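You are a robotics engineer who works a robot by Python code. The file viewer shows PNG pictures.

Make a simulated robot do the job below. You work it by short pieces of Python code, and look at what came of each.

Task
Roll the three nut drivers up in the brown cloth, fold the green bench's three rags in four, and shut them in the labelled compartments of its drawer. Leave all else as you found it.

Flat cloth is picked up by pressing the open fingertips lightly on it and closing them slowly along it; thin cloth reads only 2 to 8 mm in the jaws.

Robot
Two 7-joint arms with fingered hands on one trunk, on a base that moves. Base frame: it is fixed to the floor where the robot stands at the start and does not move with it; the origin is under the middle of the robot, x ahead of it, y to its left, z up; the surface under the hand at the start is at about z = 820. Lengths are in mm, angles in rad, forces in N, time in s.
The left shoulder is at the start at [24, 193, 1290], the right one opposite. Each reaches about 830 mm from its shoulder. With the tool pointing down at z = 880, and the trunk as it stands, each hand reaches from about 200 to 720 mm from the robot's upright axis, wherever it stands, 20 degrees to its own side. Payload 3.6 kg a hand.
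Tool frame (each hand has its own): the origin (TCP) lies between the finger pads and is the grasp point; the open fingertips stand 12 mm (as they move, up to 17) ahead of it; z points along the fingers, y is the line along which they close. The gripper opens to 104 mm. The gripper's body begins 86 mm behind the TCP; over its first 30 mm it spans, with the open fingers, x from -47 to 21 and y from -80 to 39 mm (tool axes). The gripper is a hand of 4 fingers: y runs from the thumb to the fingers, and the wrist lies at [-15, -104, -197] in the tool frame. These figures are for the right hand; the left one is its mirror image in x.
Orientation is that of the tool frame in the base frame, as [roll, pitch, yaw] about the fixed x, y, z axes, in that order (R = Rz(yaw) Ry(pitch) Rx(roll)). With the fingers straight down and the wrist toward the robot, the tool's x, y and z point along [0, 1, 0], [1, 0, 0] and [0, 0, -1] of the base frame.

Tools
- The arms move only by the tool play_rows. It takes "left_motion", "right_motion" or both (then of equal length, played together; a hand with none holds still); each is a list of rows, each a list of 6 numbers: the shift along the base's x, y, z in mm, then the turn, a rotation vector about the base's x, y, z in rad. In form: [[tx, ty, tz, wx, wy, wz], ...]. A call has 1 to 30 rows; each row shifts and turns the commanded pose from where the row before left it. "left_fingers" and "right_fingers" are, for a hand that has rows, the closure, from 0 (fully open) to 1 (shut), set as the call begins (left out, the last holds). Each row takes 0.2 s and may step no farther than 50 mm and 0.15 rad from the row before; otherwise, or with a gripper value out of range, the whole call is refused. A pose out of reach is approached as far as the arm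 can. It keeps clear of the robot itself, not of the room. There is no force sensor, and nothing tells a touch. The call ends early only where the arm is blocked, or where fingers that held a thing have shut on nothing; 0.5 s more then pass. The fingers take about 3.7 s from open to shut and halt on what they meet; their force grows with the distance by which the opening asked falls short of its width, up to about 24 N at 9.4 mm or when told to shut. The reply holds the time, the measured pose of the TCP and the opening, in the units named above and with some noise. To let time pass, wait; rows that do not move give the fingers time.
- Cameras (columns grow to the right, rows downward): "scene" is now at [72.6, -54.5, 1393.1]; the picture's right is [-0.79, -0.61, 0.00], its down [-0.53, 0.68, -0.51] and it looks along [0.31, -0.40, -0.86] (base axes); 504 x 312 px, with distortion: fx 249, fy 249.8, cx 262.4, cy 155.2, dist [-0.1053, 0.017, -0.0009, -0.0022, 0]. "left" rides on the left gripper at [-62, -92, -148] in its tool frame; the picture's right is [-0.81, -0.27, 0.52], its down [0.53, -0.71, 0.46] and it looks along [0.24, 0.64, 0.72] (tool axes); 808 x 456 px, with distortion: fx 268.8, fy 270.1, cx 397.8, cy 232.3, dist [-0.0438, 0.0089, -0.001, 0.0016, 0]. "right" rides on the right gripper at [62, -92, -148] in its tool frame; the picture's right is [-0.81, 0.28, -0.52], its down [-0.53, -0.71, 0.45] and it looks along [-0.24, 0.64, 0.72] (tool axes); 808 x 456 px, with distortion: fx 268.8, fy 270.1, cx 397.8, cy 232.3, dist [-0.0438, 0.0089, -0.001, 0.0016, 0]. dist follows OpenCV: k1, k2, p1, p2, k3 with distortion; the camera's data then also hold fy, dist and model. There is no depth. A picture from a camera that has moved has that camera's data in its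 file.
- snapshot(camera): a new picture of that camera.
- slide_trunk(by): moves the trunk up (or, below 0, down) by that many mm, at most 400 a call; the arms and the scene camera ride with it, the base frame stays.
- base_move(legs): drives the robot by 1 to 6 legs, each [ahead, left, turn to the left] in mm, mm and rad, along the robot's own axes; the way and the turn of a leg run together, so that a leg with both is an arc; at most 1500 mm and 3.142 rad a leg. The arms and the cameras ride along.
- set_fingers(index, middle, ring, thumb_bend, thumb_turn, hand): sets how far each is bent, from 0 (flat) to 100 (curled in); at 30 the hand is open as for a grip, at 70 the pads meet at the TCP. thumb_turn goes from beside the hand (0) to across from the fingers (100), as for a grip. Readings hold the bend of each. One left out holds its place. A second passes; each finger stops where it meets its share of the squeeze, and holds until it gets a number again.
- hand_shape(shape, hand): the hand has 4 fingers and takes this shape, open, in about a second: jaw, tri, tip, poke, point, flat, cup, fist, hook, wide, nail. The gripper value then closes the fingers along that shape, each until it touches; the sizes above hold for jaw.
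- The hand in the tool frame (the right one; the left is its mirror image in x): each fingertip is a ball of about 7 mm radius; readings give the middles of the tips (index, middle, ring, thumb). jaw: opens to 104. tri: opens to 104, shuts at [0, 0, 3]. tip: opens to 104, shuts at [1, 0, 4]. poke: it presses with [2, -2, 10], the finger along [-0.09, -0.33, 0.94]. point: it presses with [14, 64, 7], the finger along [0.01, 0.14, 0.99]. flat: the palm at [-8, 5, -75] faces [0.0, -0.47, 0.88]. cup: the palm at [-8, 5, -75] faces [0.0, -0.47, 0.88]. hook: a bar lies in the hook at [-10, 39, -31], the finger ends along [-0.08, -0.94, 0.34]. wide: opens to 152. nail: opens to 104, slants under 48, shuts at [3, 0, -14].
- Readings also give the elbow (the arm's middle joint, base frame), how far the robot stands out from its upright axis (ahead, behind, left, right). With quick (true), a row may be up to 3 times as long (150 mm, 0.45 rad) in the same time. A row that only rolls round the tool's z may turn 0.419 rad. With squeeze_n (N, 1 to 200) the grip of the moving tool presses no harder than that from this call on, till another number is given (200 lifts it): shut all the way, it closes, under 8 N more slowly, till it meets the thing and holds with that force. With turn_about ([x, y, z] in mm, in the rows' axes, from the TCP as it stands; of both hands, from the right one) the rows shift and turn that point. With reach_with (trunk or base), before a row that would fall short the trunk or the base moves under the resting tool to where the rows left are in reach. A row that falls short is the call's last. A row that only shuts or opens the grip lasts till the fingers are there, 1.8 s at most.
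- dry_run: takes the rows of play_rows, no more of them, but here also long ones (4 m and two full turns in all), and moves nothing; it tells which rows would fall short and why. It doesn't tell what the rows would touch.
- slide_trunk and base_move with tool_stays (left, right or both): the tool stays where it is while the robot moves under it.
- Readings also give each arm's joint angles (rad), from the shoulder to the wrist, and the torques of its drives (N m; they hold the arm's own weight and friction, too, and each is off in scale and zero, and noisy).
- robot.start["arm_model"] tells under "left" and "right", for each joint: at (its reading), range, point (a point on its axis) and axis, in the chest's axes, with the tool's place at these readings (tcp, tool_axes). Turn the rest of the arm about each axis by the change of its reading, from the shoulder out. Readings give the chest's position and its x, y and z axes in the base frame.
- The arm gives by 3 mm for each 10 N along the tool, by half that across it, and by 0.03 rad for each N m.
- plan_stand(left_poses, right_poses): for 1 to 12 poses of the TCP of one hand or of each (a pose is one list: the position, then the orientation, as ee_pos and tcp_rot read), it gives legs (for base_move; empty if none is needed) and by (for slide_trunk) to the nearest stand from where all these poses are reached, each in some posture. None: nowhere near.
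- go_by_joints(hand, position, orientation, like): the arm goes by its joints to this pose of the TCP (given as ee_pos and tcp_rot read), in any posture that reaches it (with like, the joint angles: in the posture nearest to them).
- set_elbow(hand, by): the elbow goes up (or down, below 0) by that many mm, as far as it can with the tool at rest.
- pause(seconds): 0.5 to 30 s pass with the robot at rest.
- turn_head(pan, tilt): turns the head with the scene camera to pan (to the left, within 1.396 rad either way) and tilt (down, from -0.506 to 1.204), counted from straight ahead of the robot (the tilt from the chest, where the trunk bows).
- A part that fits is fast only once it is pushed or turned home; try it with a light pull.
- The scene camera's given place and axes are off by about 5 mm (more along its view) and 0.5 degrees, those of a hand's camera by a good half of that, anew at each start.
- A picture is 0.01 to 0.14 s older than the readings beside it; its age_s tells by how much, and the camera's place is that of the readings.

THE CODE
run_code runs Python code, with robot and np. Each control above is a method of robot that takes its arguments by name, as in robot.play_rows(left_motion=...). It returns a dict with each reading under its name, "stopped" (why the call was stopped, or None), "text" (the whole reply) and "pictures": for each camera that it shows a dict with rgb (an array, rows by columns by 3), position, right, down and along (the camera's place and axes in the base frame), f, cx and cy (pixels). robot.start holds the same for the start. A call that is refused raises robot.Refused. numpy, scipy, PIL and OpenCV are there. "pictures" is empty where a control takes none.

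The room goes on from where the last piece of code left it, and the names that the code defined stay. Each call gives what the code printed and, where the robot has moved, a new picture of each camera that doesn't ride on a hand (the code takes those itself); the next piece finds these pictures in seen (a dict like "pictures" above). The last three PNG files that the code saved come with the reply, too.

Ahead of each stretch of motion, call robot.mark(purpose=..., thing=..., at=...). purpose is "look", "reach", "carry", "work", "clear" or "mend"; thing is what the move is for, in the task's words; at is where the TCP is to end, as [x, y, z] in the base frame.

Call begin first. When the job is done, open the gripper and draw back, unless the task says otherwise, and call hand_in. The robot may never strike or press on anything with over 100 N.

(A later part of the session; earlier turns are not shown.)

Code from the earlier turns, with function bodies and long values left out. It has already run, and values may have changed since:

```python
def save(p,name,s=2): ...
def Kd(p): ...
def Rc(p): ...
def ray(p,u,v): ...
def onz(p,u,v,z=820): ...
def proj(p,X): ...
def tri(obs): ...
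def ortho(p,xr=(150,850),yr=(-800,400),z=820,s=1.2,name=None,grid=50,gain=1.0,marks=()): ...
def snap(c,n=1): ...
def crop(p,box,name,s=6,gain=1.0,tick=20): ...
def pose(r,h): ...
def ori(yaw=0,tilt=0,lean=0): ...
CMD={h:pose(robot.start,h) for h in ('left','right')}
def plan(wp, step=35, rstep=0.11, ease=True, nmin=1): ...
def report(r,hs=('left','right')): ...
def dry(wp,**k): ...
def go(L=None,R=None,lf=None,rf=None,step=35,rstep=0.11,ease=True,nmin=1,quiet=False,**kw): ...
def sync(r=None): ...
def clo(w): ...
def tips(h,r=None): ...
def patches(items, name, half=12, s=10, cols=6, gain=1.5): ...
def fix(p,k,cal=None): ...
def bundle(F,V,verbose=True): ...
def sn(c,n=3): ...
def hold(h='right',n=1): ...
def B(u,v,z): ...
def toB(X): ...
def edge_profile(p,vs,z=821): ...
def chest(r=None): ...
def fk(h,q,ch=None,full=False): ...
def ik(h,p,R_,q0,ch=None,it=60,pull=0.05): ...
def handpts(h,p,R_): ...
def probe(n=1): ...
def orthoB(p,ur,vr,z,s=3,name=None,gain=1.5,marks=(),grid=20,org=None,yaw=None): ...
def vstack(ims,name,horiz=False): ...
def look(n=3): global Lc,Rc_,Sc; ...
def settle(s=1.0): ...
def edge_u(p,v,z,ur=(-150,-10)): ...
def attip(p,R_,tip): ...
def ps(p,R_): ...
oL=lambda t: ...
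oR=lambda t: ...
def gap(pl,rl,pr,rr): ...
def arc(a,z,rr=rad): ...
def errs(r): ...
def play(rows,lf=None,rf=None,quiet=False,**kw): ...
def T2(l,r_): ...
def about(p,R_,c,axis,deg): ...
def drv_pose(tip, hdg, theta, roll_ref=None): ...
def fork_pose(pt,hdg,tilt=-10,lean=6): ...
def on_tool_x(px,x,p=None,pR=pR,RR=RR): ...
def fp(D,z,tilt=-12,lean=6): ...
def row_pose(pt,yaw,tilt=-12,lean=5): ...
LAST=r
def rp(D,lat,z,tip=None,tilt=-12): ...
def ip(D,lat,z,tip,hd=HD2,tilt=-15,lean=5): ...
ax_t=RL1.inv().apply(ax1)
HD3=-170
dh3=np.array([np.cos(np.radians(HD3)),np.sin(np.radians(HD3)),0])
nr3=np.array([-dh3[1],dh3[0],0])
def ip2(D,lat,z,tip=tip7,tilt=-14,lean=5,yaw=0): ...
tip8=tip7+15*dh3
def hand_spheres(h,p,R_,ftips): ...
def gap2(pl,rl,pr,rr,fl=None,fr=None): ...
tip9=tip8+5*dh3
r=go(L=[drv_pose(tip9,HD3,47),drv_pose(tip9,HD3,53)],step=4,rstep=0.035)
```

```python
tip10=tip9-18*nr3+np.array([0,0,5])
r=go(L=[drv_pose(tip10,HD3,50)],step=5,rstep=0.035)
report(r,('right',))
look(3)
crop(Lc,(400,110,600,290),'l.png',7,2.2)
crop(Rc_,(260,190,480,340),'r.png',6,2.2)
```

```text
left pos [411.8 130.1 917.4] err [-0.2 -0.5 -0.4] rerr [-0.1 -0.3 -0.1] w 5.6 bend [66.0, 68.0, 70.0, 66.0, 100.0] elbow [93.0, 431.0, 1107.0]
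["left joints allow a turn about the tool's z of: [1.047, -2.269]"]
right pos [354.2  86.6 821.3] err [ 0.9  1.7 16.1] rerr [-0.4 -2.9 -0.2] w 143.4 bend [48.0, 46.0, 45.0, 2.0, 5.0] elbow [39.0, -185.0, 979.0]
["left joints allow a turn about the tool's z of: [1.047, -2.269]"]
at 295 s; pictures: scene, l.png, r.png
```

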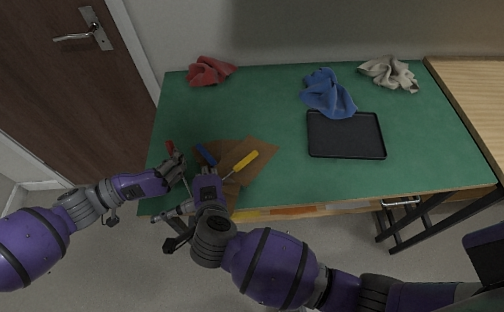

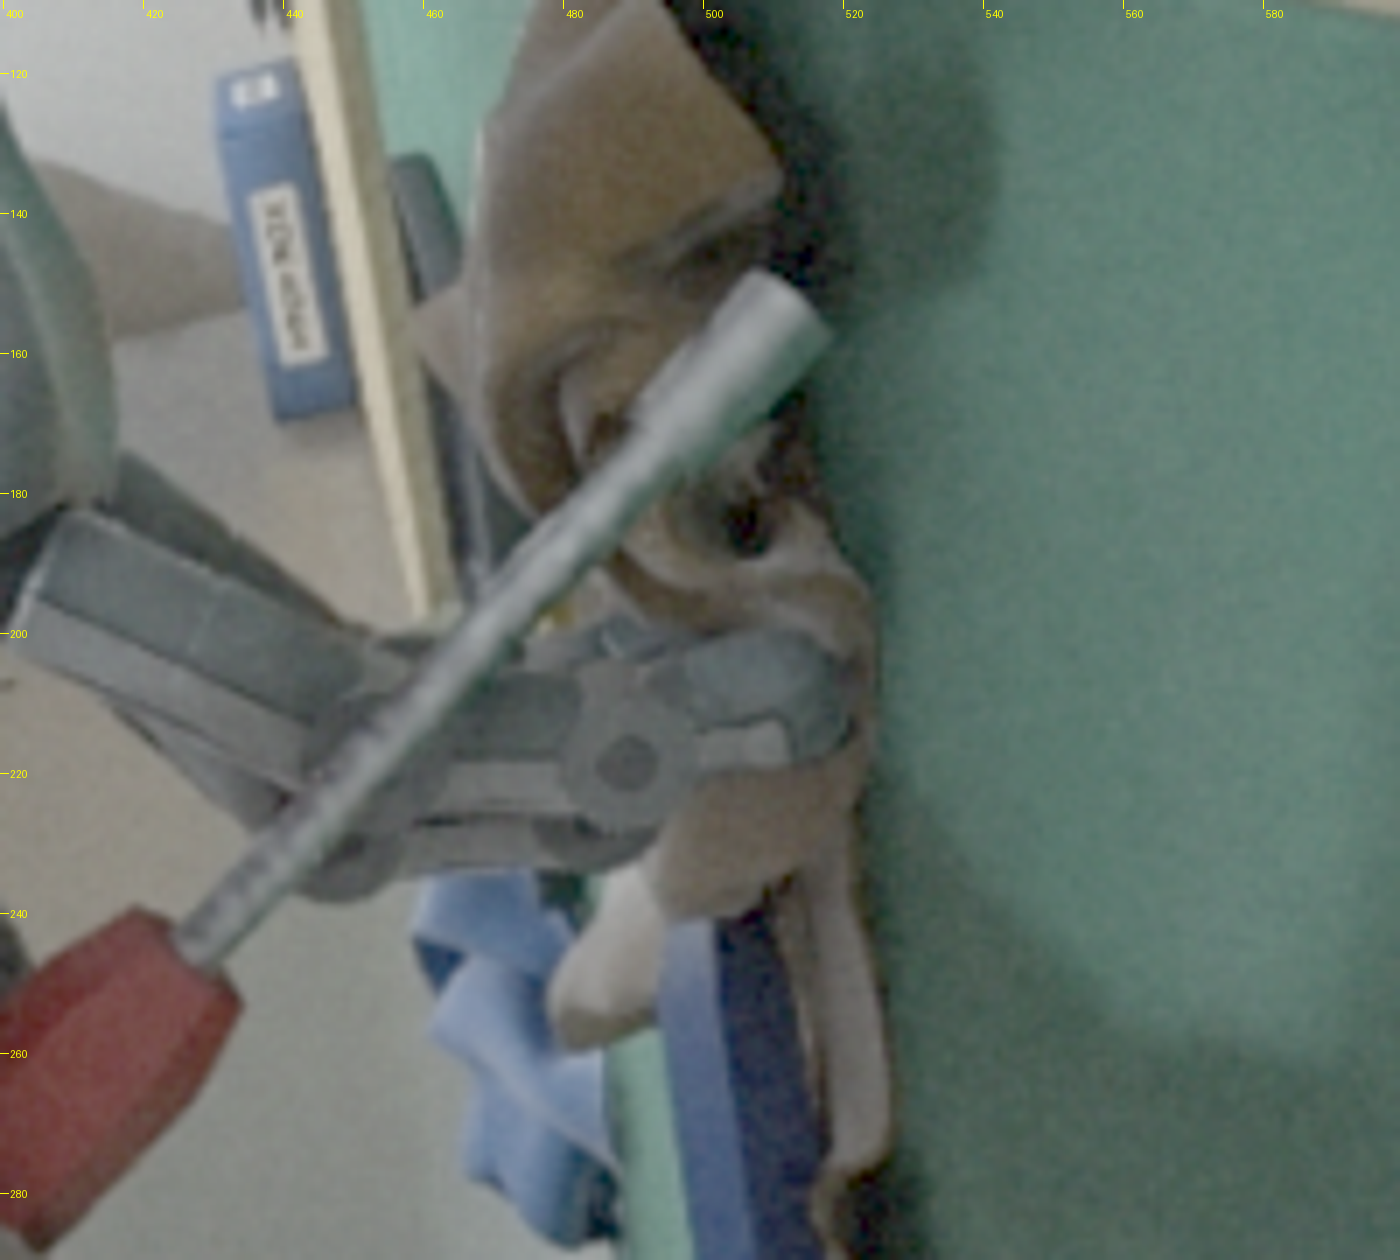

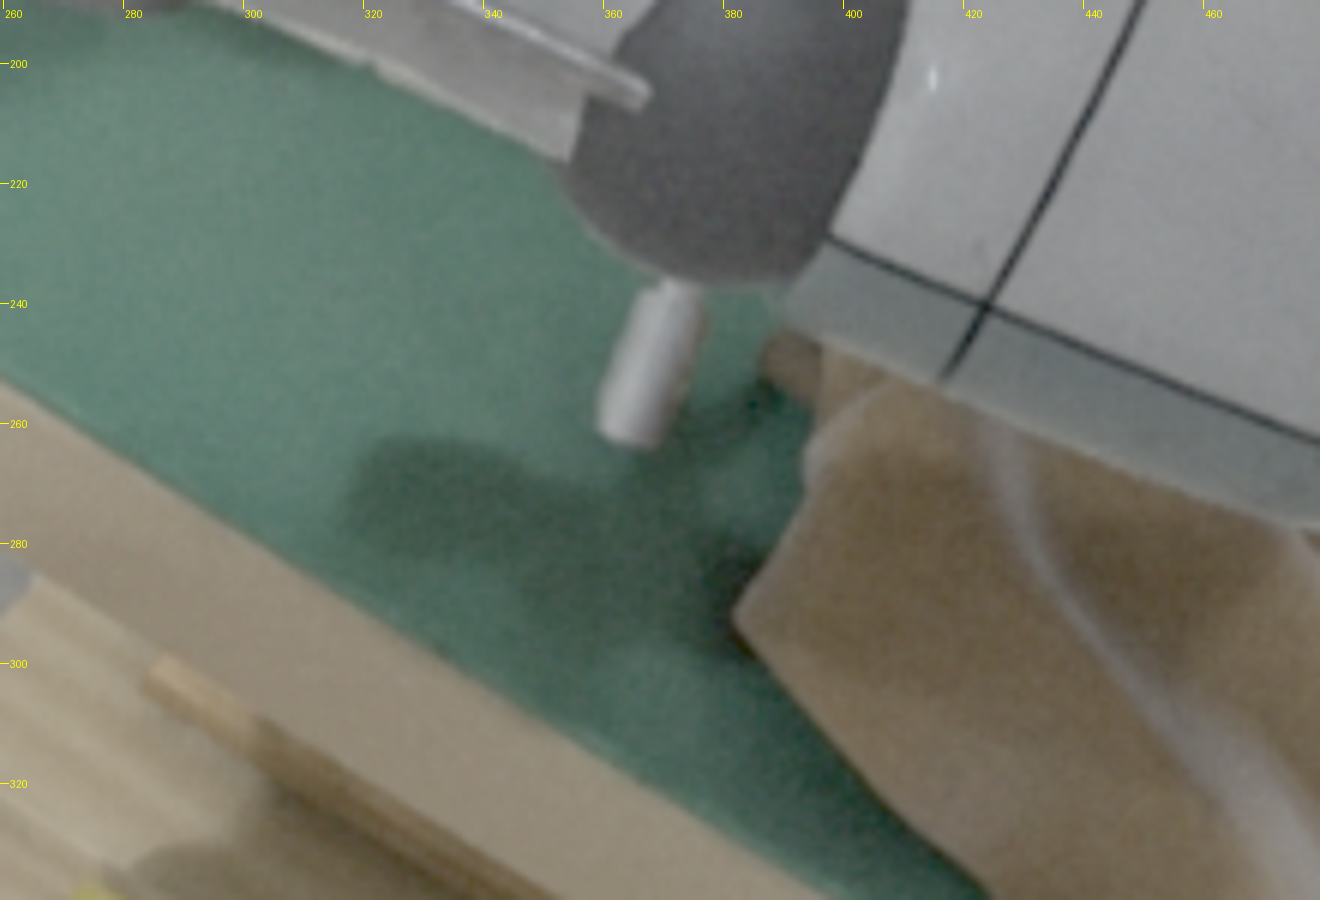

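```python
print('right torques',LAST['right_joint torques'])
def drv_pose2(tip,hdg,theta,phi):
    p,R_=drv_pose(tip,hdg,theta); a=R_.apply(ax_t); return about(p,R_,np.array(tip),a,phi)
lt=np.array(LAST['left_fingertips'])
hd=-112; dd=np.array([np.cos(np.radians(hd)),np.sin(np.radians(hd)),0])
gp=B(125,195,842); tipP=gp+110*dd; tipP[2]=834
for phi in (-30,-38,-45):
    p,R_=drv_pose2(tipP,hd,4,phi); print(phi,p.round(),R_.apply([0,0,1]).round(2),[toB(x).round() for x in p+R_.apply(lt)],'butt',toB(tipP-163*R_.apply(ax_t)).round())
dry({'left':[drv_pose2(B(-60,130,880),-150,20,-15),drv_pose2(tipP+np.array([0,0,25]),hd,4,-35),drv_pose2(tipP,hd,4,-35)]})
```

```text
right torques [-1.73, 1.52, 0.65, -3.73, 3.13, -1.15, -0.07]
-30 [637. 166. 843.] [ 0.34  0.2  -0.92] [array([133., 186., 837.]), array([138., 203., 844.]), array([142., 217., 853.]), array([113., 202., 837.])] butt [138. 246. 845.]
-38 [637. 166. 843.] [ 0.22  0.25 -0.94] [array([133., 187., 835.]), array([139., 204., 843.]), array([143., 217., 852.]), array([113., 202., 839.])] butt [138. 246. 845.]
-45 [637. 166. 843.] [ 0.11  0.29 -0.95] [array([132., 187., 834.]), array([139., 204., 841.]), array([144., 217., 850.]), array([113., 202., 841.])] butt [138. 246. 845.]
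dry 18 every row is in reach
left fingertips at the last pose, as now bent (base frame): [[643.0, 155.0, 836.0], [652.0, 171.0, 844.0], [657.0, 184.0, 853.0], [625.0, 174.0, 838.0]]
at 295 s; pictures: scene
```

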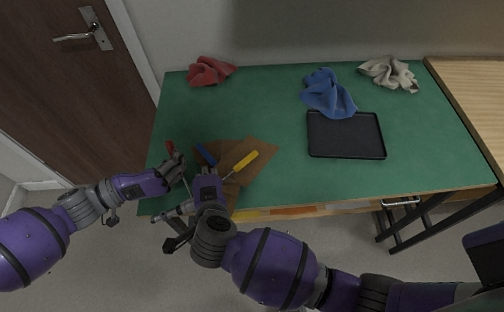

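```python
gp=B(122,178,842); tipP=gp+110*dd; tipP[2]=826.5
pe,Re=drv_pose2(tipP,hd,3,-33); print([toB(x).round(1) for x in pe+Re.apply(lt)])
robot.mark(purpose='mend',thing='red nut driver (lay it aside, freed)',at=[float(x) for x in pe])
hovR=(B(-95,-25,905),ori(20,0,4))
r=go(L=[drv_pose2(B(-130,135,860),-165,40,-3),drv_pose2(B(-40,125,875),-140,18,-18),drv_pose2(tipP+np.array([0,0,22]),hd,4,-33),(pe,Re)],
     R=[ip2(23,20,850),(B(-120,30,900),ori(8,-8,5)),hovR,hovR],step=28,rstep=0.12)
r=robot.play_rows(left_motion=[[0,0,0,0,0,0]],left_fingers=clo(32)); LAST=r; print(r['left_gripper_width'])
r=robot.hand_shape(shape='tip',hand='right'); LAST=r; print(r['right_bend'],r['right_fingertips'])
look(3)
crop(Lc,(330,110,620,360),'l.png',4,2.0)
crop(Rc_,(150,60,560,420),'r.png',3,2.0)
```

```text
[array([130. , 169.4, 826.9]), array([135.6, 186.6, 834.1]), array([139.7, 200.1, 842.8]), array([110.1, 185.4, 828.5])]
left pos [633.2 150.1 835.6] err [1.7 0.1 2.4] rerr [ 0.3 -0.3  0. ] w 5.9 bend [67.0, 68.0, 70.0, 66.0, 100.0] elbow [266.0, 287.0, 1147.0]
right pos [389.5 -25.6 905.3] err [-1.  -0.3  0.3] rerr [ 0.1 -0.2  0.1] w 143.9 bend [47.0, 46.0, 47.0, 2.0, 5.0] elbow [118.0, -297.0, 1017.0]
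["left joints allow a turn about the tool's z of: [0.0, -1.396]", "right joints allow a turn about the tool's z of: [1.396, -3.665]"]
34.7
[31.0, 91.0, 92.0, 24.0, 92.0] [[2.1, 57.1, 3.2], [-9.9, -2.8, -43.8], [-25.4, -7.4, -51.4], [6.5, -62.0, 1.2]]
at 301 s; pictures: scene, l.png, r.png
```

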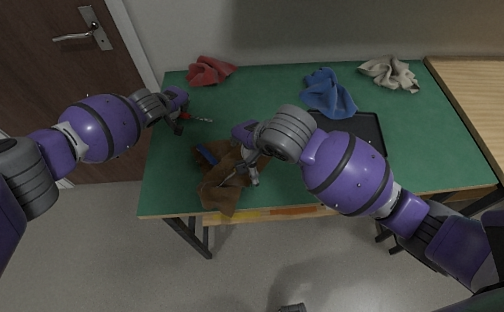

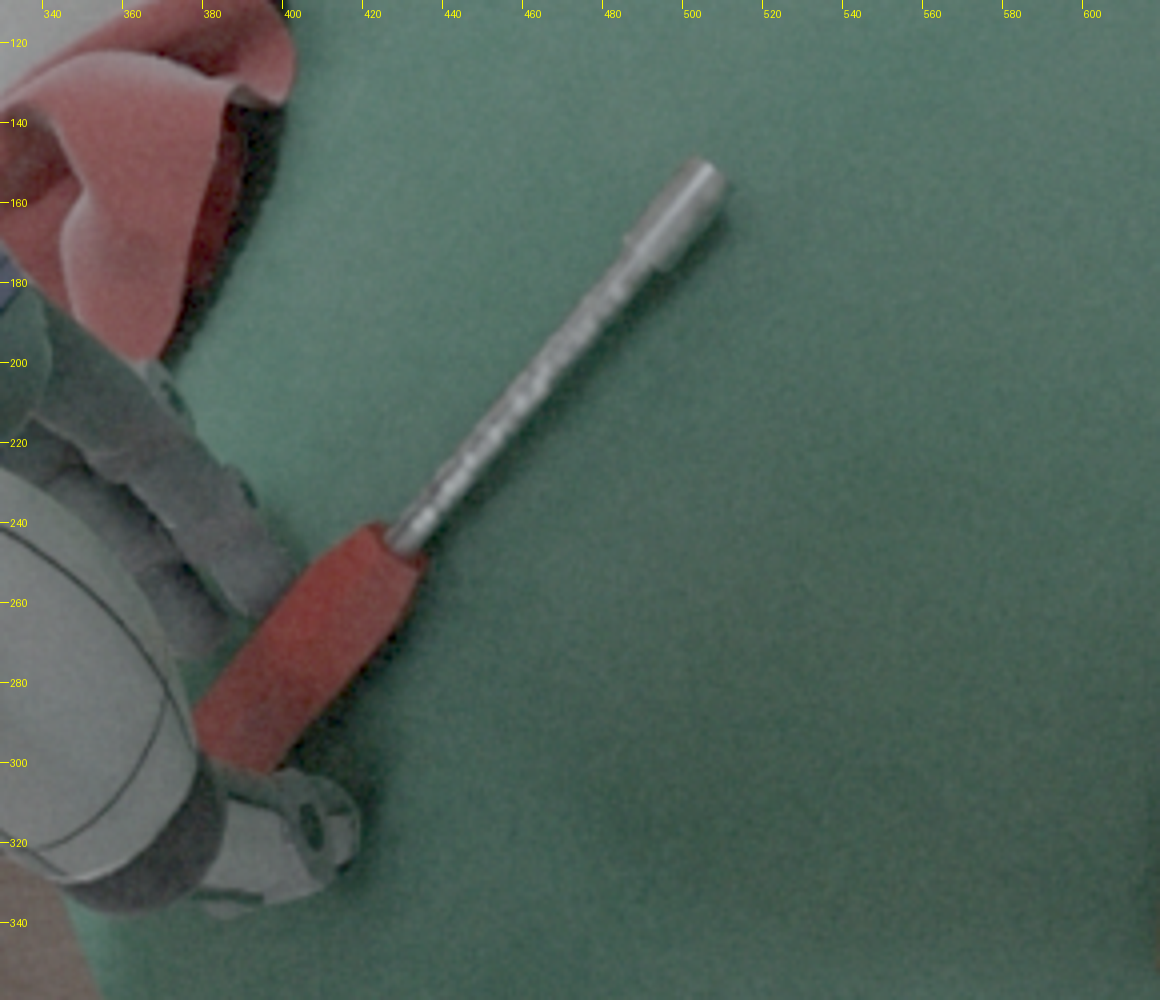

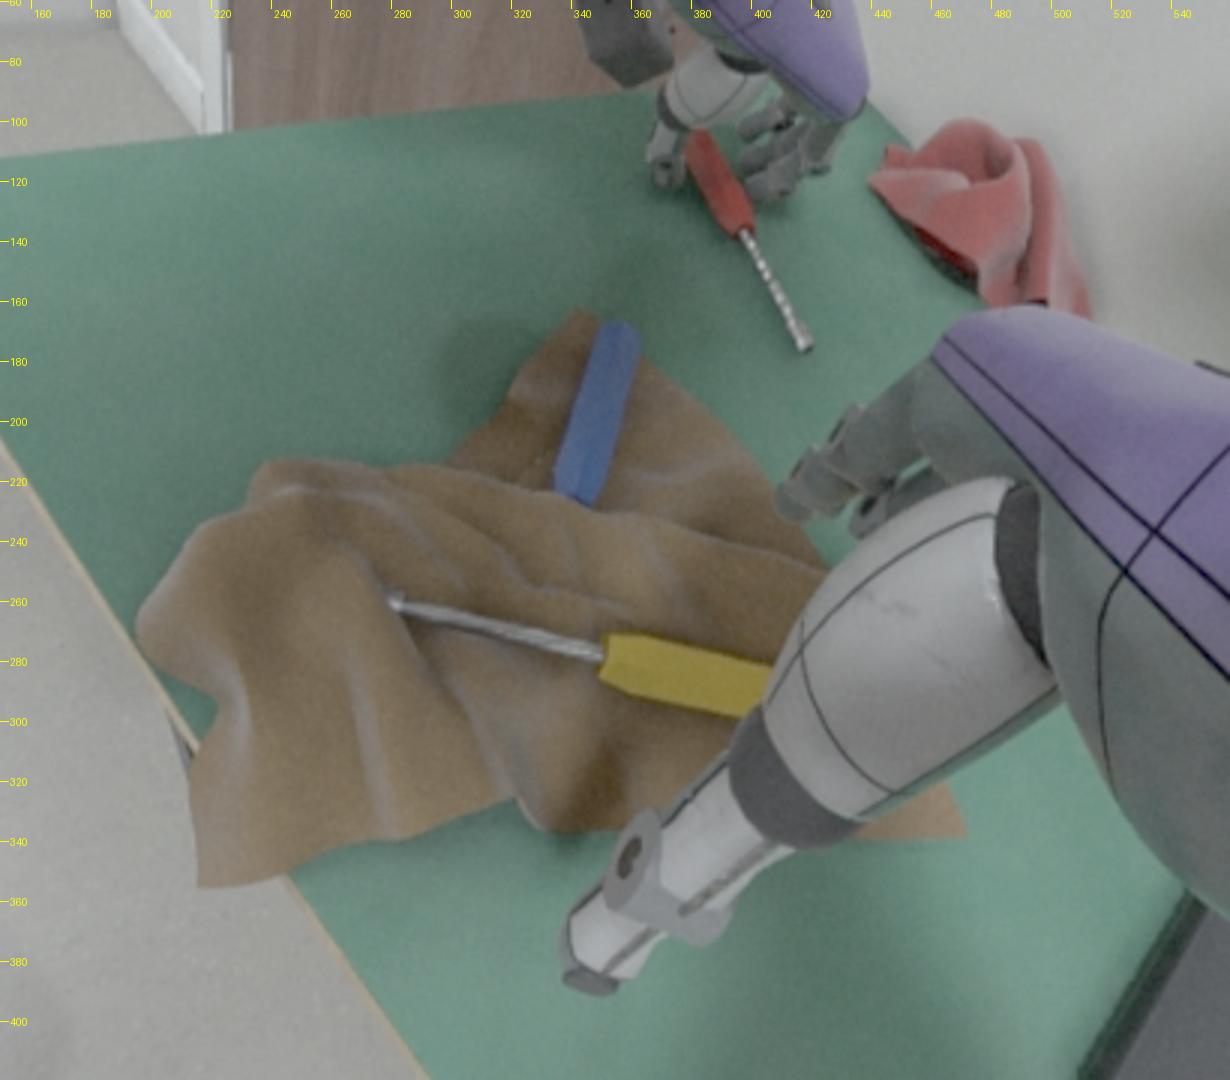

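```python
pL,RL=CMD['left']
hovL=(B(-150,115,900),ori(18,-8,-8))
print(gap2(*hovL,*CMD['right']))
robot.mark(purpose='mend',thing='brown cloth (hold it beyond the yellow socket)',at=[float(x) for x in hovL[0]])
r=go(L=[(pL+np.array([0,0,40]),RL),(B(-20,150,905),ori(0,-8,0)),hovL],R=[CMD['right']]*3,rf=clo(26),lf=clo(45),step=40,rstep=0.13)
print(r['right_fingertips'])
look(4)
crop(Lc,(380,60,760,400),'l.png',4,2.0)
crop(Rc_,(170,130,470,380),'r.png',4,2.0)
```

```text
(np.float64(19.7), 28, 28)
left pos [353.4 120.2 899.2] err [-0.3 -0.3 -0.8] rerr [ 0.4 -0.2 -0.2] w 44.8 bend [52.0, 53.0, 53.0, 53.0, 100.0] elbow [142.0, 398.0, 1098.0]
right pos [390.4 -25.5 905.3] err [-0.1 -0.2  0.3] rerr [ 0.1 -0.2  0.1] w 24.4 bend [60.0, 93.0, 95.0, 61.0, 100.0] elbow [119.0, -297.0, 1017.0]
["left joints allow a turn about the tool's z of: [1.745, -0.698]", "right joints allow a turn about the tool's z of: [1.047, -3.665]"]
[[0.0, 20.1, 3.7], [-9.6, -3.3, -47.5], [-24.3, -8.0, -54.8], [0.1, -21.0, 3.1]]
at 305 s; pictures: scene, l.png, r.png
```

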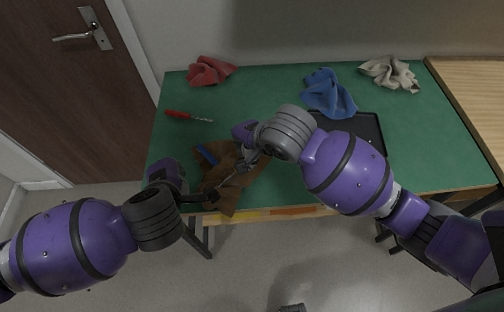

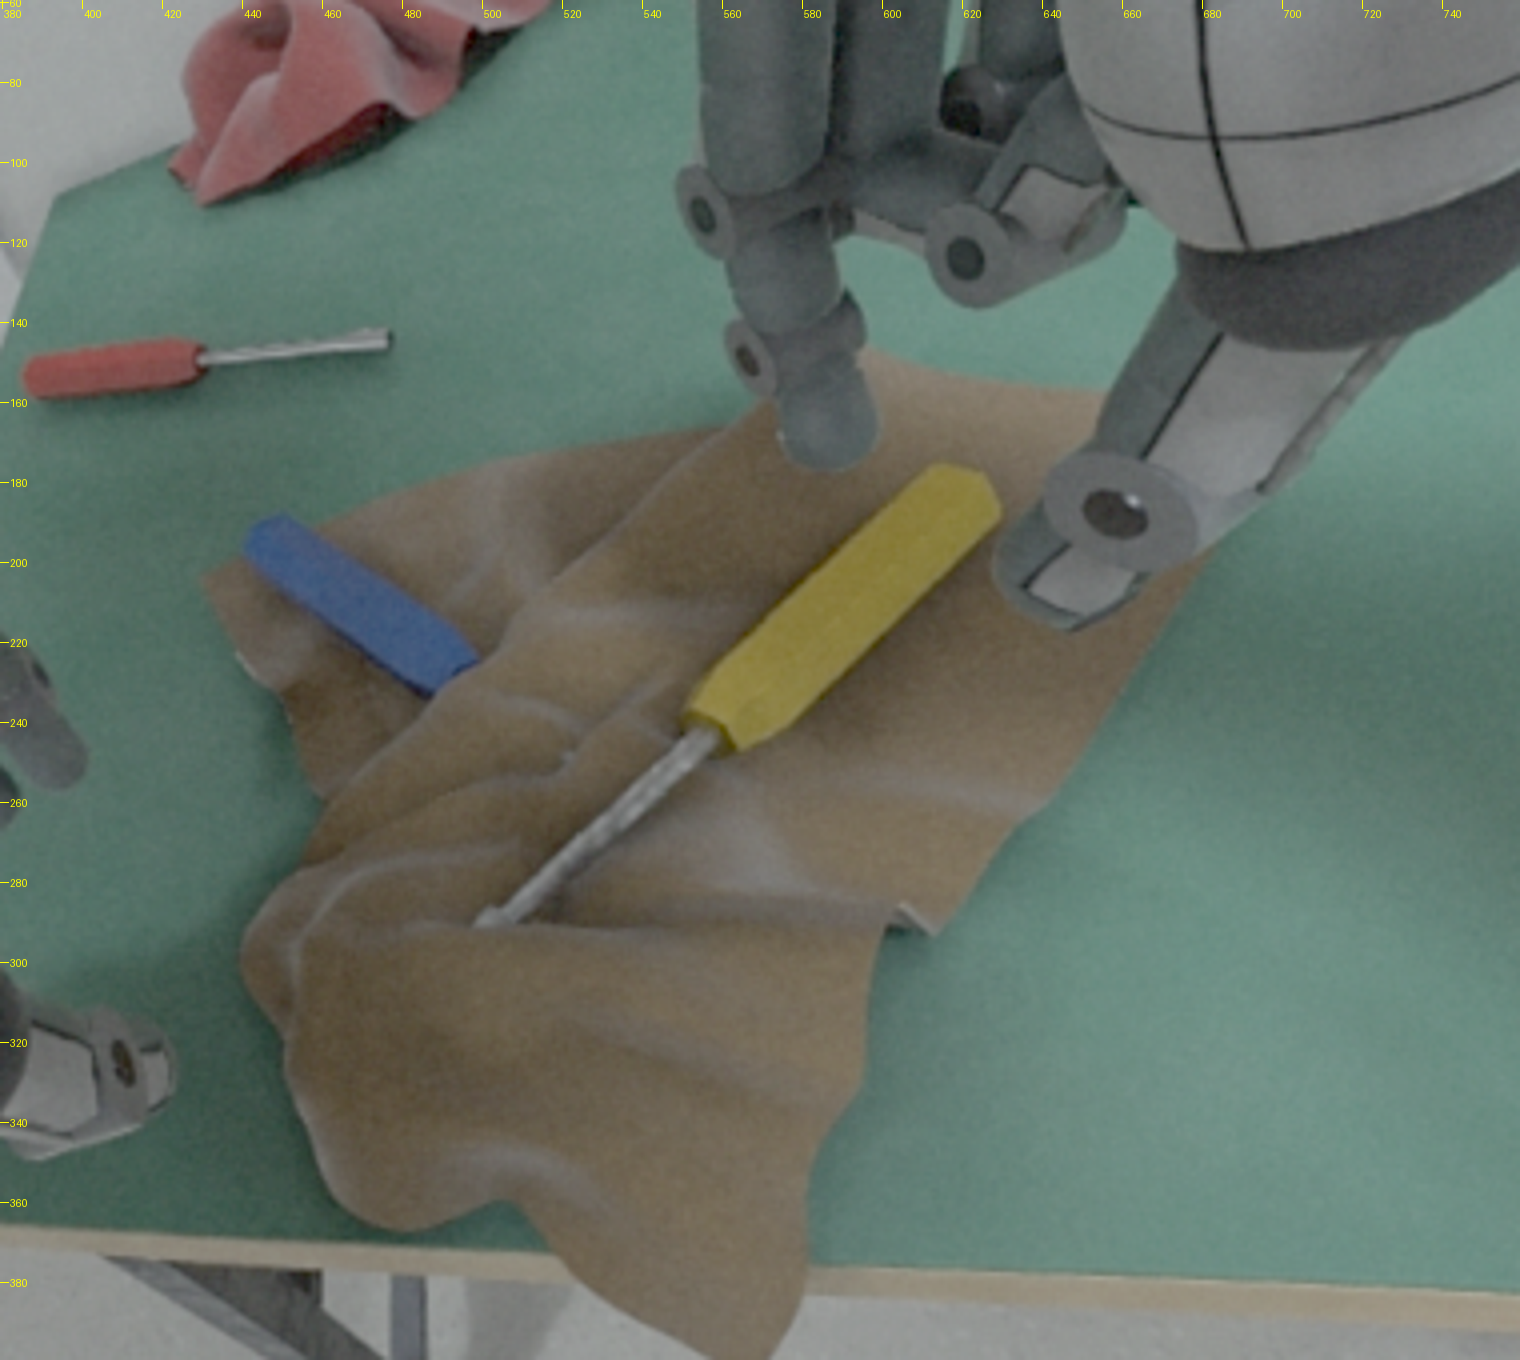

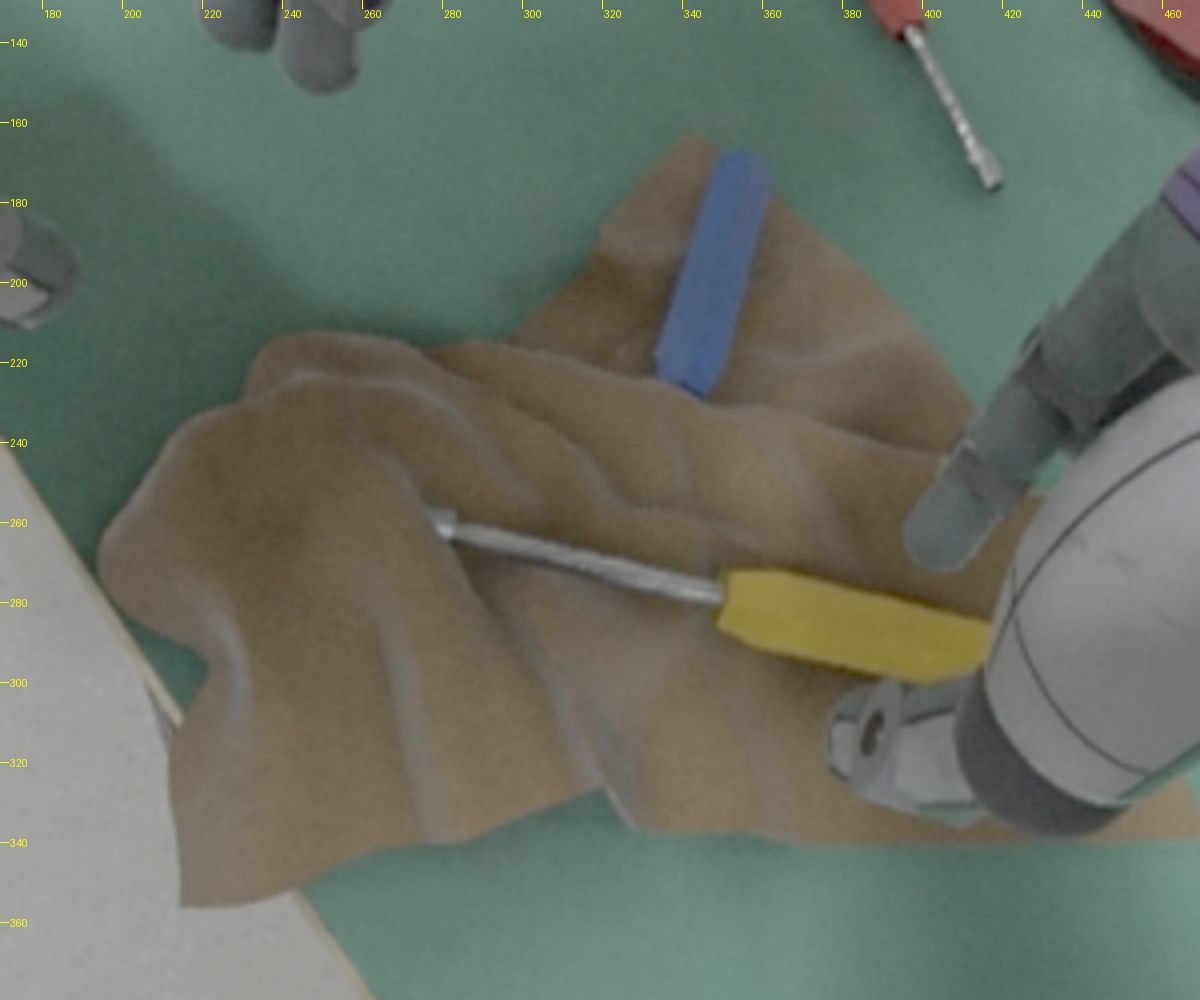

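```python
ysh=T2((505,288),(282.5,260.5)); yj=T2((556,243.5),(350,278.5)); print(toB(ysh[0]),ysh[1],toB(yj[0]),yj[1],np.linalg.norm(ysh[0]-yj[0]))
for nm,l,r_ in (('ridge',(455,290),(245,223)),('dome near-left',(478,366),(194.5,268)),('notch',(505,359),(221,295)),('blue j',(493,229),(341,226)),('blue butt',(446,191),(356,169)),('corner',(612,293),(328,336))):
    X=T2(l,r_); print(nm,toB(X[0]).round(),X[1])
a=orthoB(Lc,(-220,40),(-130,130),840,3,None,2.0)
b=orthoB(Rc_,(-220,40),(-130,130),840,3,None,2.0)
vstack([a,b],'o.png',True)
```

```text
[-129.35068444   48.38770775  842.7490847 ] [0.9, 0.9] [-82.95845761   6.33854727 828.54526417] [0.8, 0.8] 64.20373138936385
ridge [-145.   78.  872.] [1.8, 1.8]
dome near-left [-186.   70.  846.] [1.8, 1.8]
notch [-176.   54.  820.] [1.3, 1.3]
blue j [-52.  58. 825.] [0.5, 0.5]
blue butt [ -3. 104. 845.] [0.3, 0.3]
corner [-128.  -22.  823.] [1.0, 1.0]
at 305 s; pictures: o.png
```

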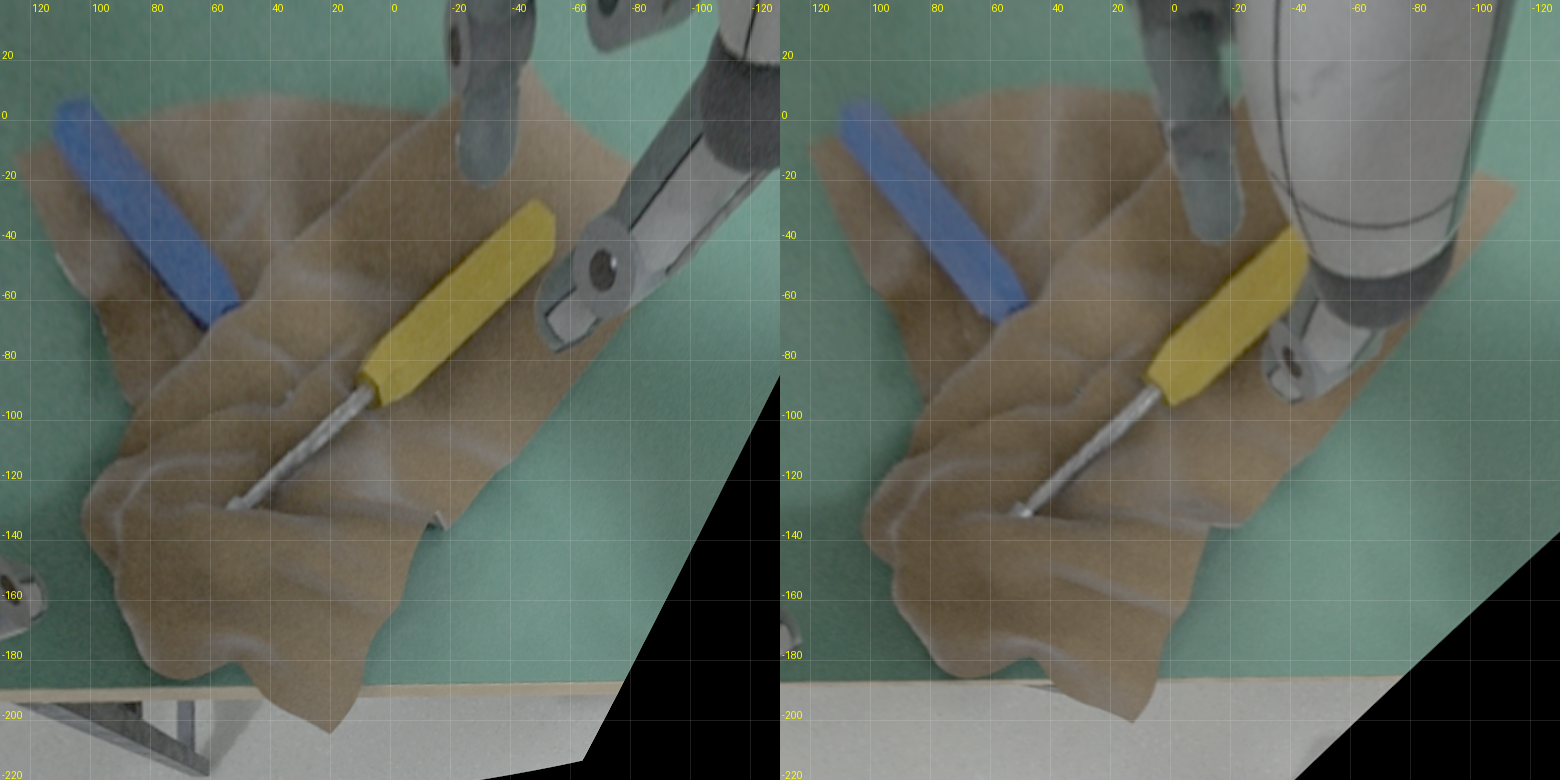

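```python
pinL=(B(-136,90,838),ori(-25,0,-4))
pinR=(B(-94,10.5,836),ori(35.7,0,6))
ftR=[[0,10,3.7],[-9.6,-3.3,-47.5],[-24.3,-8,-54.8],[0,-10,3.1]]; ftL=[[-6,10,4],[11,10,4],[27,10,0],[0,-11,3]]
print(gap2(*pinL,*CMD['right']),gap2(*pinL,*pinR,ftL,ftR),gap2(B(-136,90,880),ori(-25,0,-4),*CMD['right']))
pull=(B(-118,-38,845),ori(5,0,6)); print(gap2(*pinL,*pull,ftL,ftR))
pull=(B(-112,-30,845),ori(15,0,6)); print(gap2(*pinL,*pull,ftL,ftR))
pull=(B(-112,-30,845),ori(15,0,15)); print(gap2(*pinL,*pull,ftL,ftR))
crop(Sc,(180,120,290,225),'s.png',10,1.7)
```

```text
(np.float64(75.0), 28, 28) (np.float64(38.7), 15, 15) (np.float64(57.5), 28, 28)
(np.float64(40.6), 28, 28)
(np.float64(50.7), 28, 28)
(np.float64(75.6), 28, 28)
at 305 s; pictures: s.png
```

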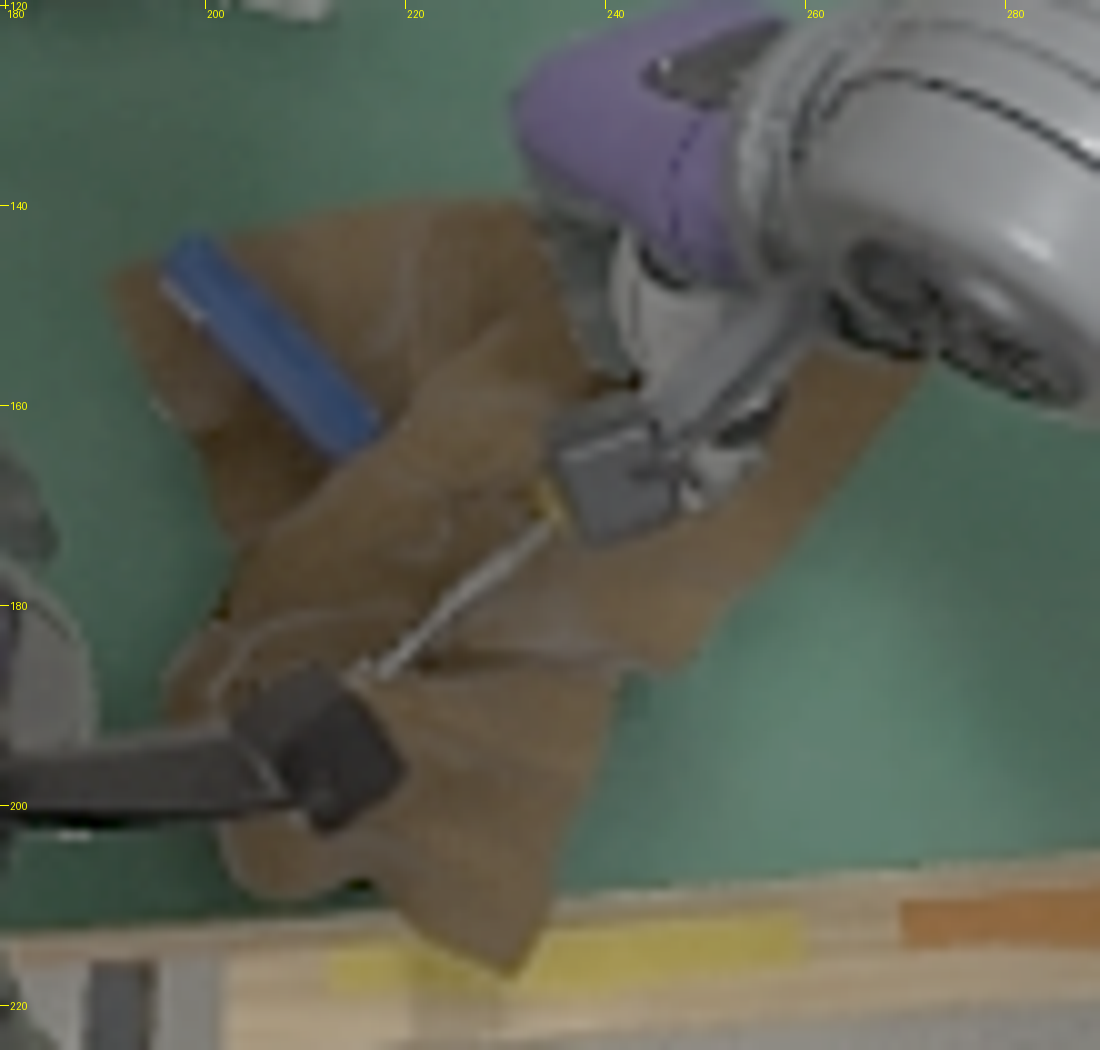

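```python
pinL=(B(-136,86,834),ori(-13,-3,-4))
print(gap2(*pinL,*pinR,ftL,ftR),gap2(*pinL,B(-112,-30,845),ori(15,0,12),ftL,ftR),gap2(B(-136,86,880),pinL[1],*CMD['right']))
robot.mark(purpose='mend',thing='brown cloth (hold it beyond the yellow socket)',at=[float(x) for x in pinL[0]])
r=go(L=[(B(-137,90,878),pinL[1]),pinL],lf=clo(50),step=18,rstep=0.13)
r=robot.play_rows(left_motion=[[0,0,0,0,0,0]]*2,left_fingers=1.0,squeeze_n=24); LAST=r
r=hold('left',4); print(r['left_gripper_width'],r['left_bend'])
look(4)
crop(Lc,(330,100,700,400),'l.png',4,2.0)
crop(Rc_,(170,130,470,380),'r.png',4,2.0)
```

```text
(np.float64(35.6), 28, 28) (np.float64(46.6), 28, 28) (np.float64(38.9), 28, 28)
left pos [364.   89.1 834.2] err [ 0.1 -0.9  0.2] rerr [ 0.2 -0.2 -0.3] w 49.3 bend [50.0, 51.0, 51.0, 51.0, 100.0] elbow [156.0, 399.0, 1110.0]
["left joints allow a turn about the tool's z of: [1.047, -1.047]"]
Traceback (most recent call last):
  File "code115", line 6, in <module>
    r=hold('left',4); print(r['left_gripper_width'],r['left_bend'])
                            ~^^^^^^^^^^^^^^^^^^^^^^
KeyError: 'left_gripper_width'
at 310 s; pictures: scene
```

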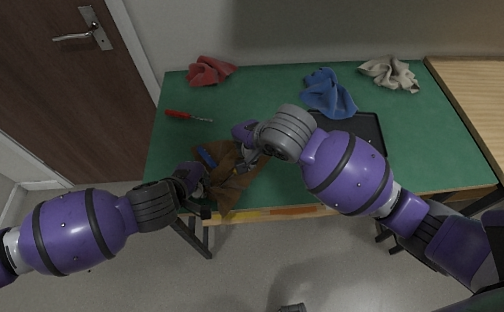

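```python
print(r)
print(LAST['left_gripper_width'],LAST['left_bend'])
look(4)
crop(Lc,(330,100,700,400),'l.png',4,2.0)
crop(Rc_,(170,130,470,380),'r.png',4,2.0)
```

```text
{'left': array([[0., 0., 0., 0., 0., 0.],
       [0., 0., 0., 0., 0., 0.],
       [0., 0., 0., 0., 0., 0.],
       [0., 0., 0., 0., 0., 0.]])}
0.0 [69.0, 69.0, 72.0, 70.0, 100.0]
at 311 s; pictures: l.png, r.png
```

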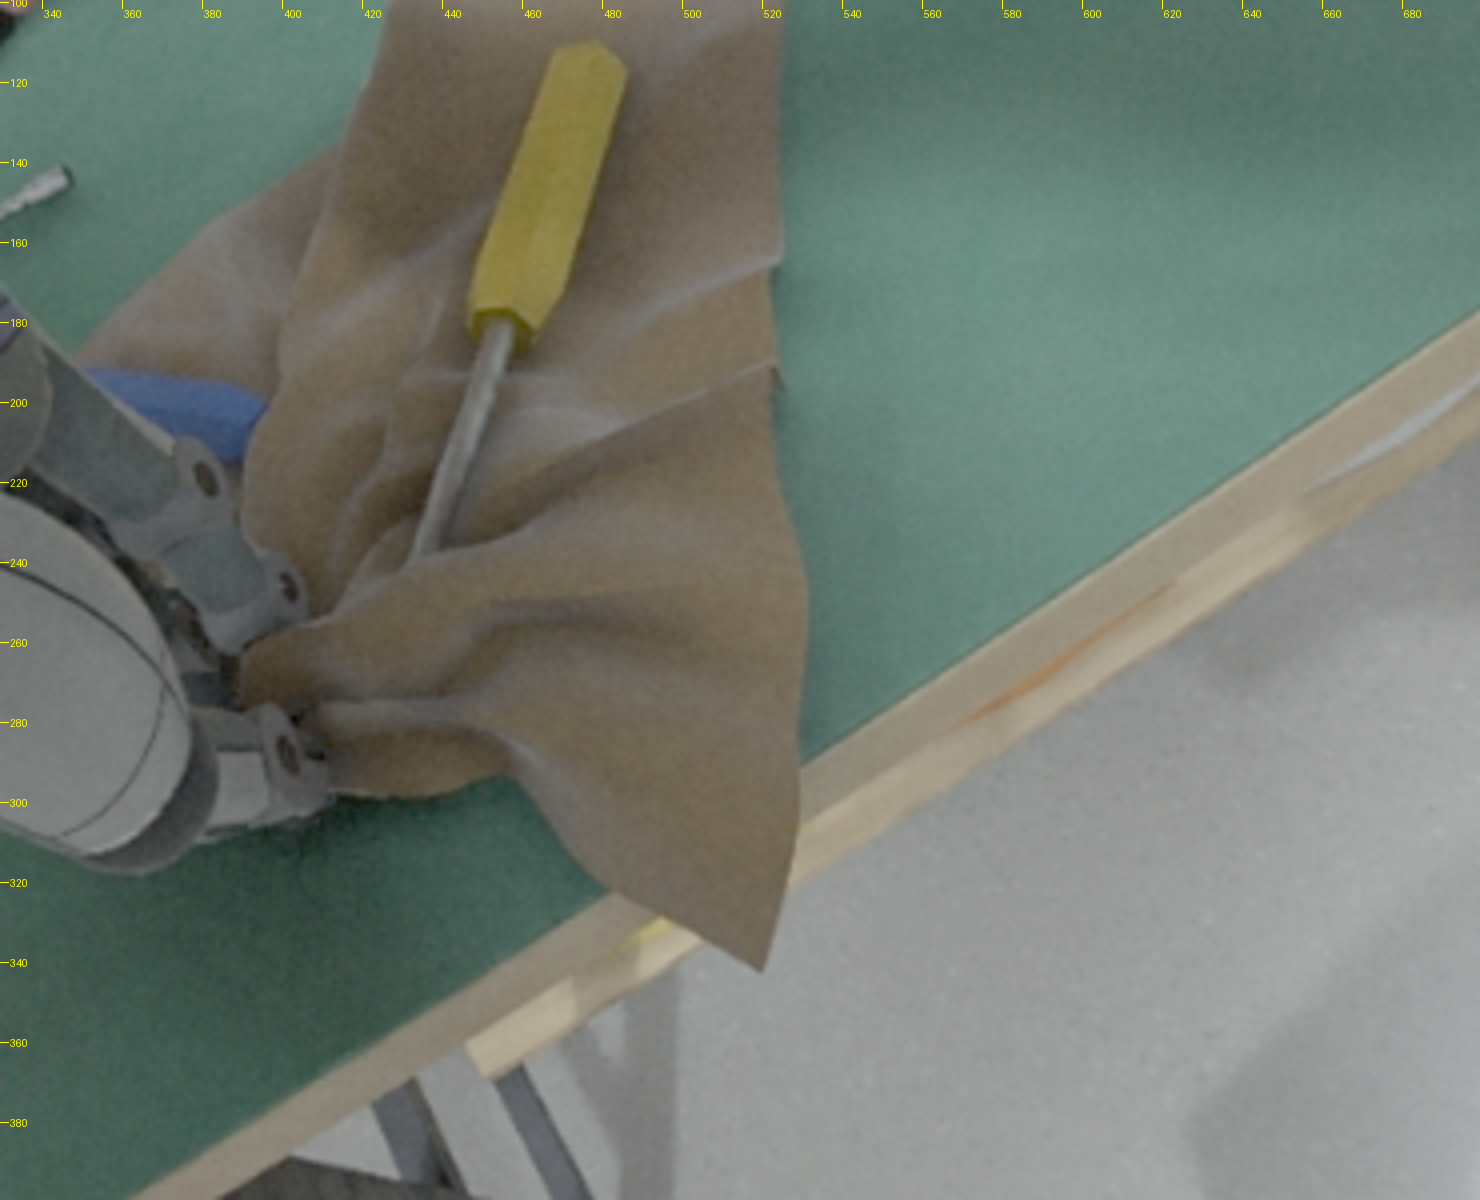

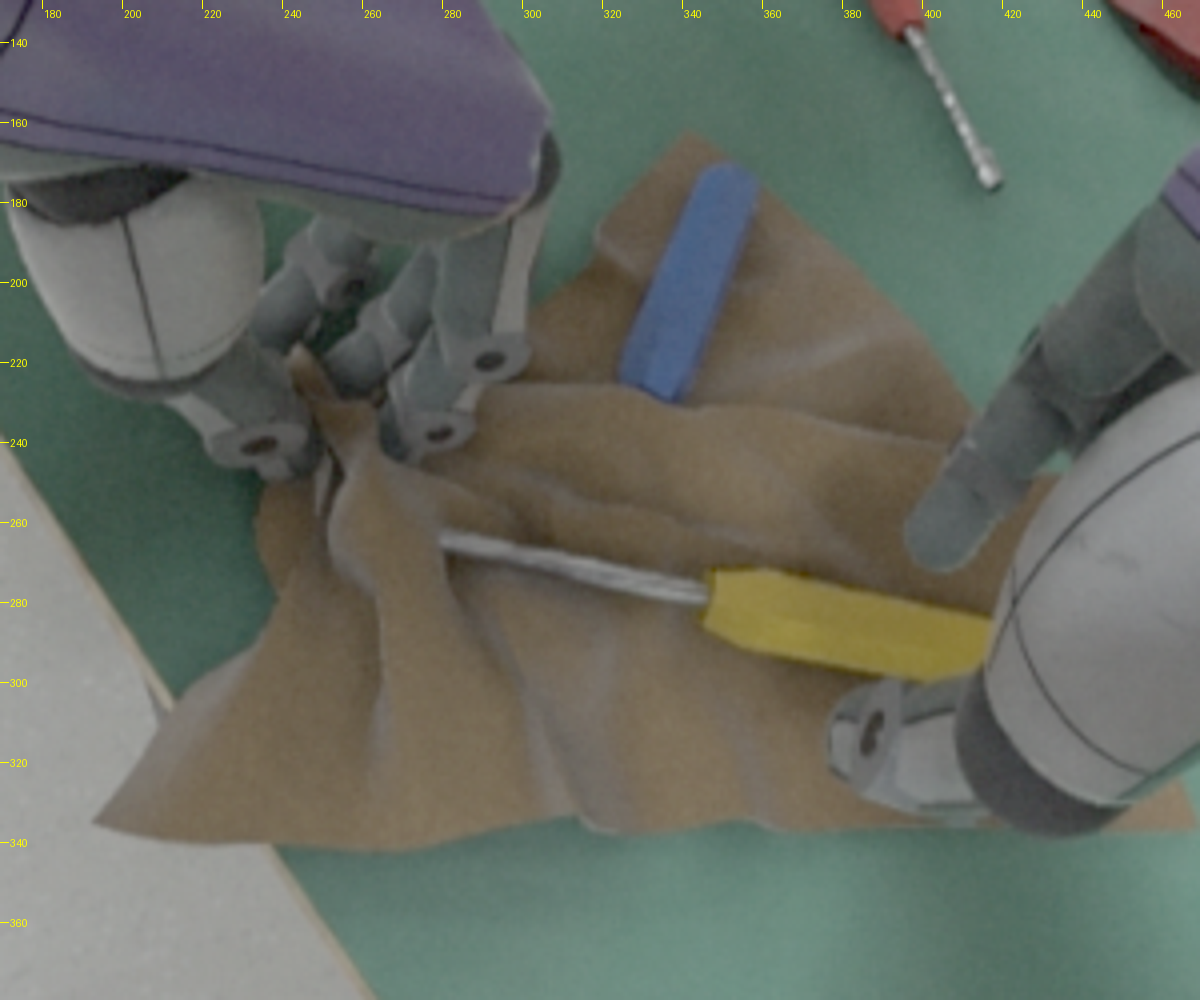

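```python
yj=T2((454.3,180.5),(345.8,278.5)); ye=T2((435.5,238.5),(280,264)); print(toB(yj[0]),yj[1],toB(ye[0]),ye[1])
yd=ye[0]-yj[0]; yd/=np.linalg.norm(yd); print(yd,np.degrees(np.arctan2(yd[1],yd[0])))
ims=[]
for z in (826,831,836):
    ims.append(np.hstack([np.array(orthoB(Lc,(-125,-60),(-25,45),z,6,None,2.0)),np.array(orthoB(Rc_,(-125,-60),(-25,45),z,6,None,2.0))]))
from PIL import Image
Image.fromarray(np.vstack(ims)).save('o.png')
```

```text
[-92.00358382   7.24706844 838.9352955 ] [0.8, 0.8] [-135.52382963   43.94848929  848.95487831] [0.1, 0.1]
[-0.66610419  0.72543799  0.17333471] 132.5584510724795
at 311 s; pictures: o.png
```

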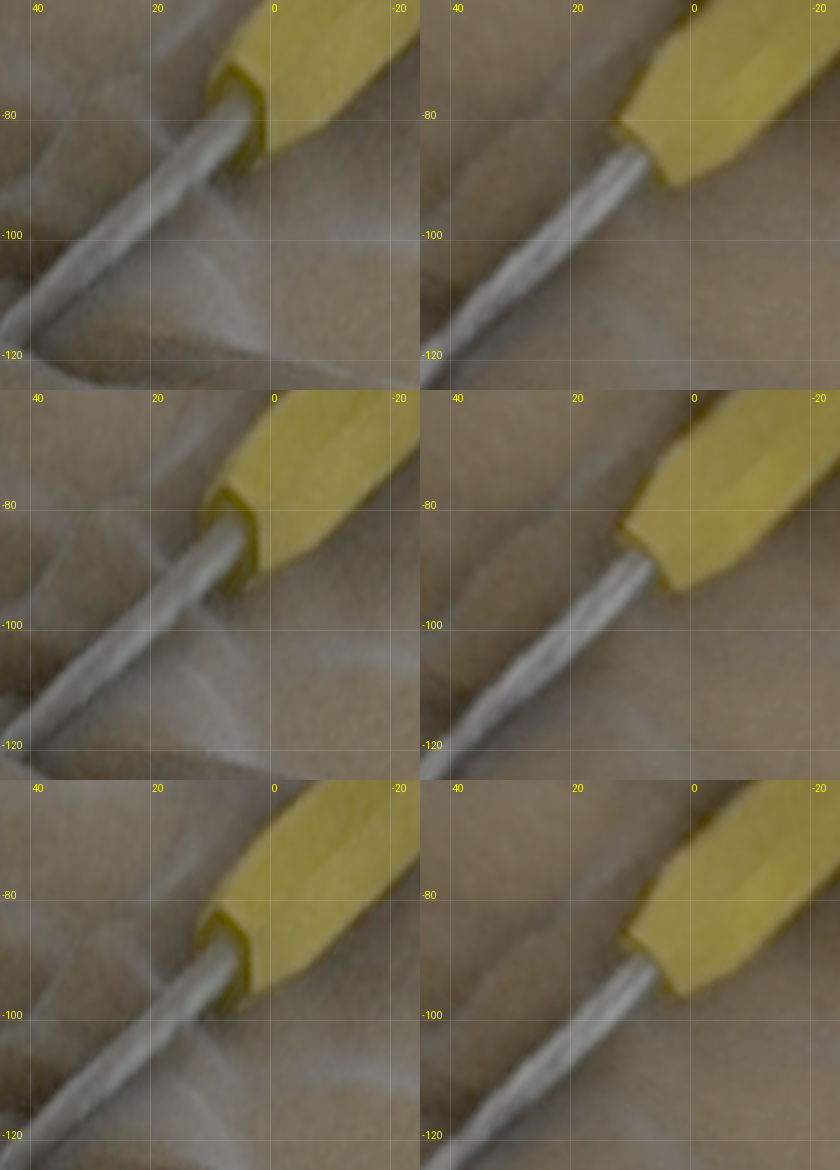

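```python
Rp=ori(42.6,0,10); c=yj[0]+9*yd+np.array([0,0,-1.0]); pp=c-Rp.apply([0,0,3.5])
print(toB(pp),gap2(*CMD['left'],pp,Rp,ftL,ftR))
robot.mark(purpose='mend',thing='yellow nut driver (grip its shaft at the handle)',at=[float(x) for x in pp])
r=go(R=[(pp+np.array([2,-3,25]),Rp),(pp,Rp)],rf=clo(17),step=16,rstep=0.12)
look(3); crop(Lc,(380,100,560,280),'l0.png',5,2.0)
r=play(hold('right',2),rf=1.0,squeeze_n=24); print(r['right_fingertips'])
look(3); crop(Lc,(380,100,560,280),'l.png',5,2.0); crop(Rc_,(330,200,480,330),'r.png',6,2.0)
```

```text
[-98.31463148  12.56986712 842.94213498] (np.float64(39.3), 2, 2)
right pos [391.8  12.6 842.8] err [-0.2  0.2 -0.1] rerr [ 0.1 -0.4 -0. ] w 16.5 bend [64.0, 93.0, 95.0, 64.0, 100.0] elbow [138.0, -294.0, 1025.0]
["right joints allow a turn about the tool's z of: [1.571, -2.094]"]
right pos [391.7  12.8 843.7] err [-0.3  0.4  0.8] rerr [ 0.1 -0.4  0. ] w 0.0 bend [71.0, 97.0, 99.0, 72.0, 100.0] elbow [138.0, -294.0, 1025.0]
["right joints allow a turn about the tool's z of: [1.571, -2.094]"]
[[1.7, 1.9, 3.9], [-9.5, -3.8, -54.5], [-25.0, -7.4, -61.6], [-4.0, -3.6, 1.0]]
at 315 s; pictures: scene, l0.png, l.png, r.png
```

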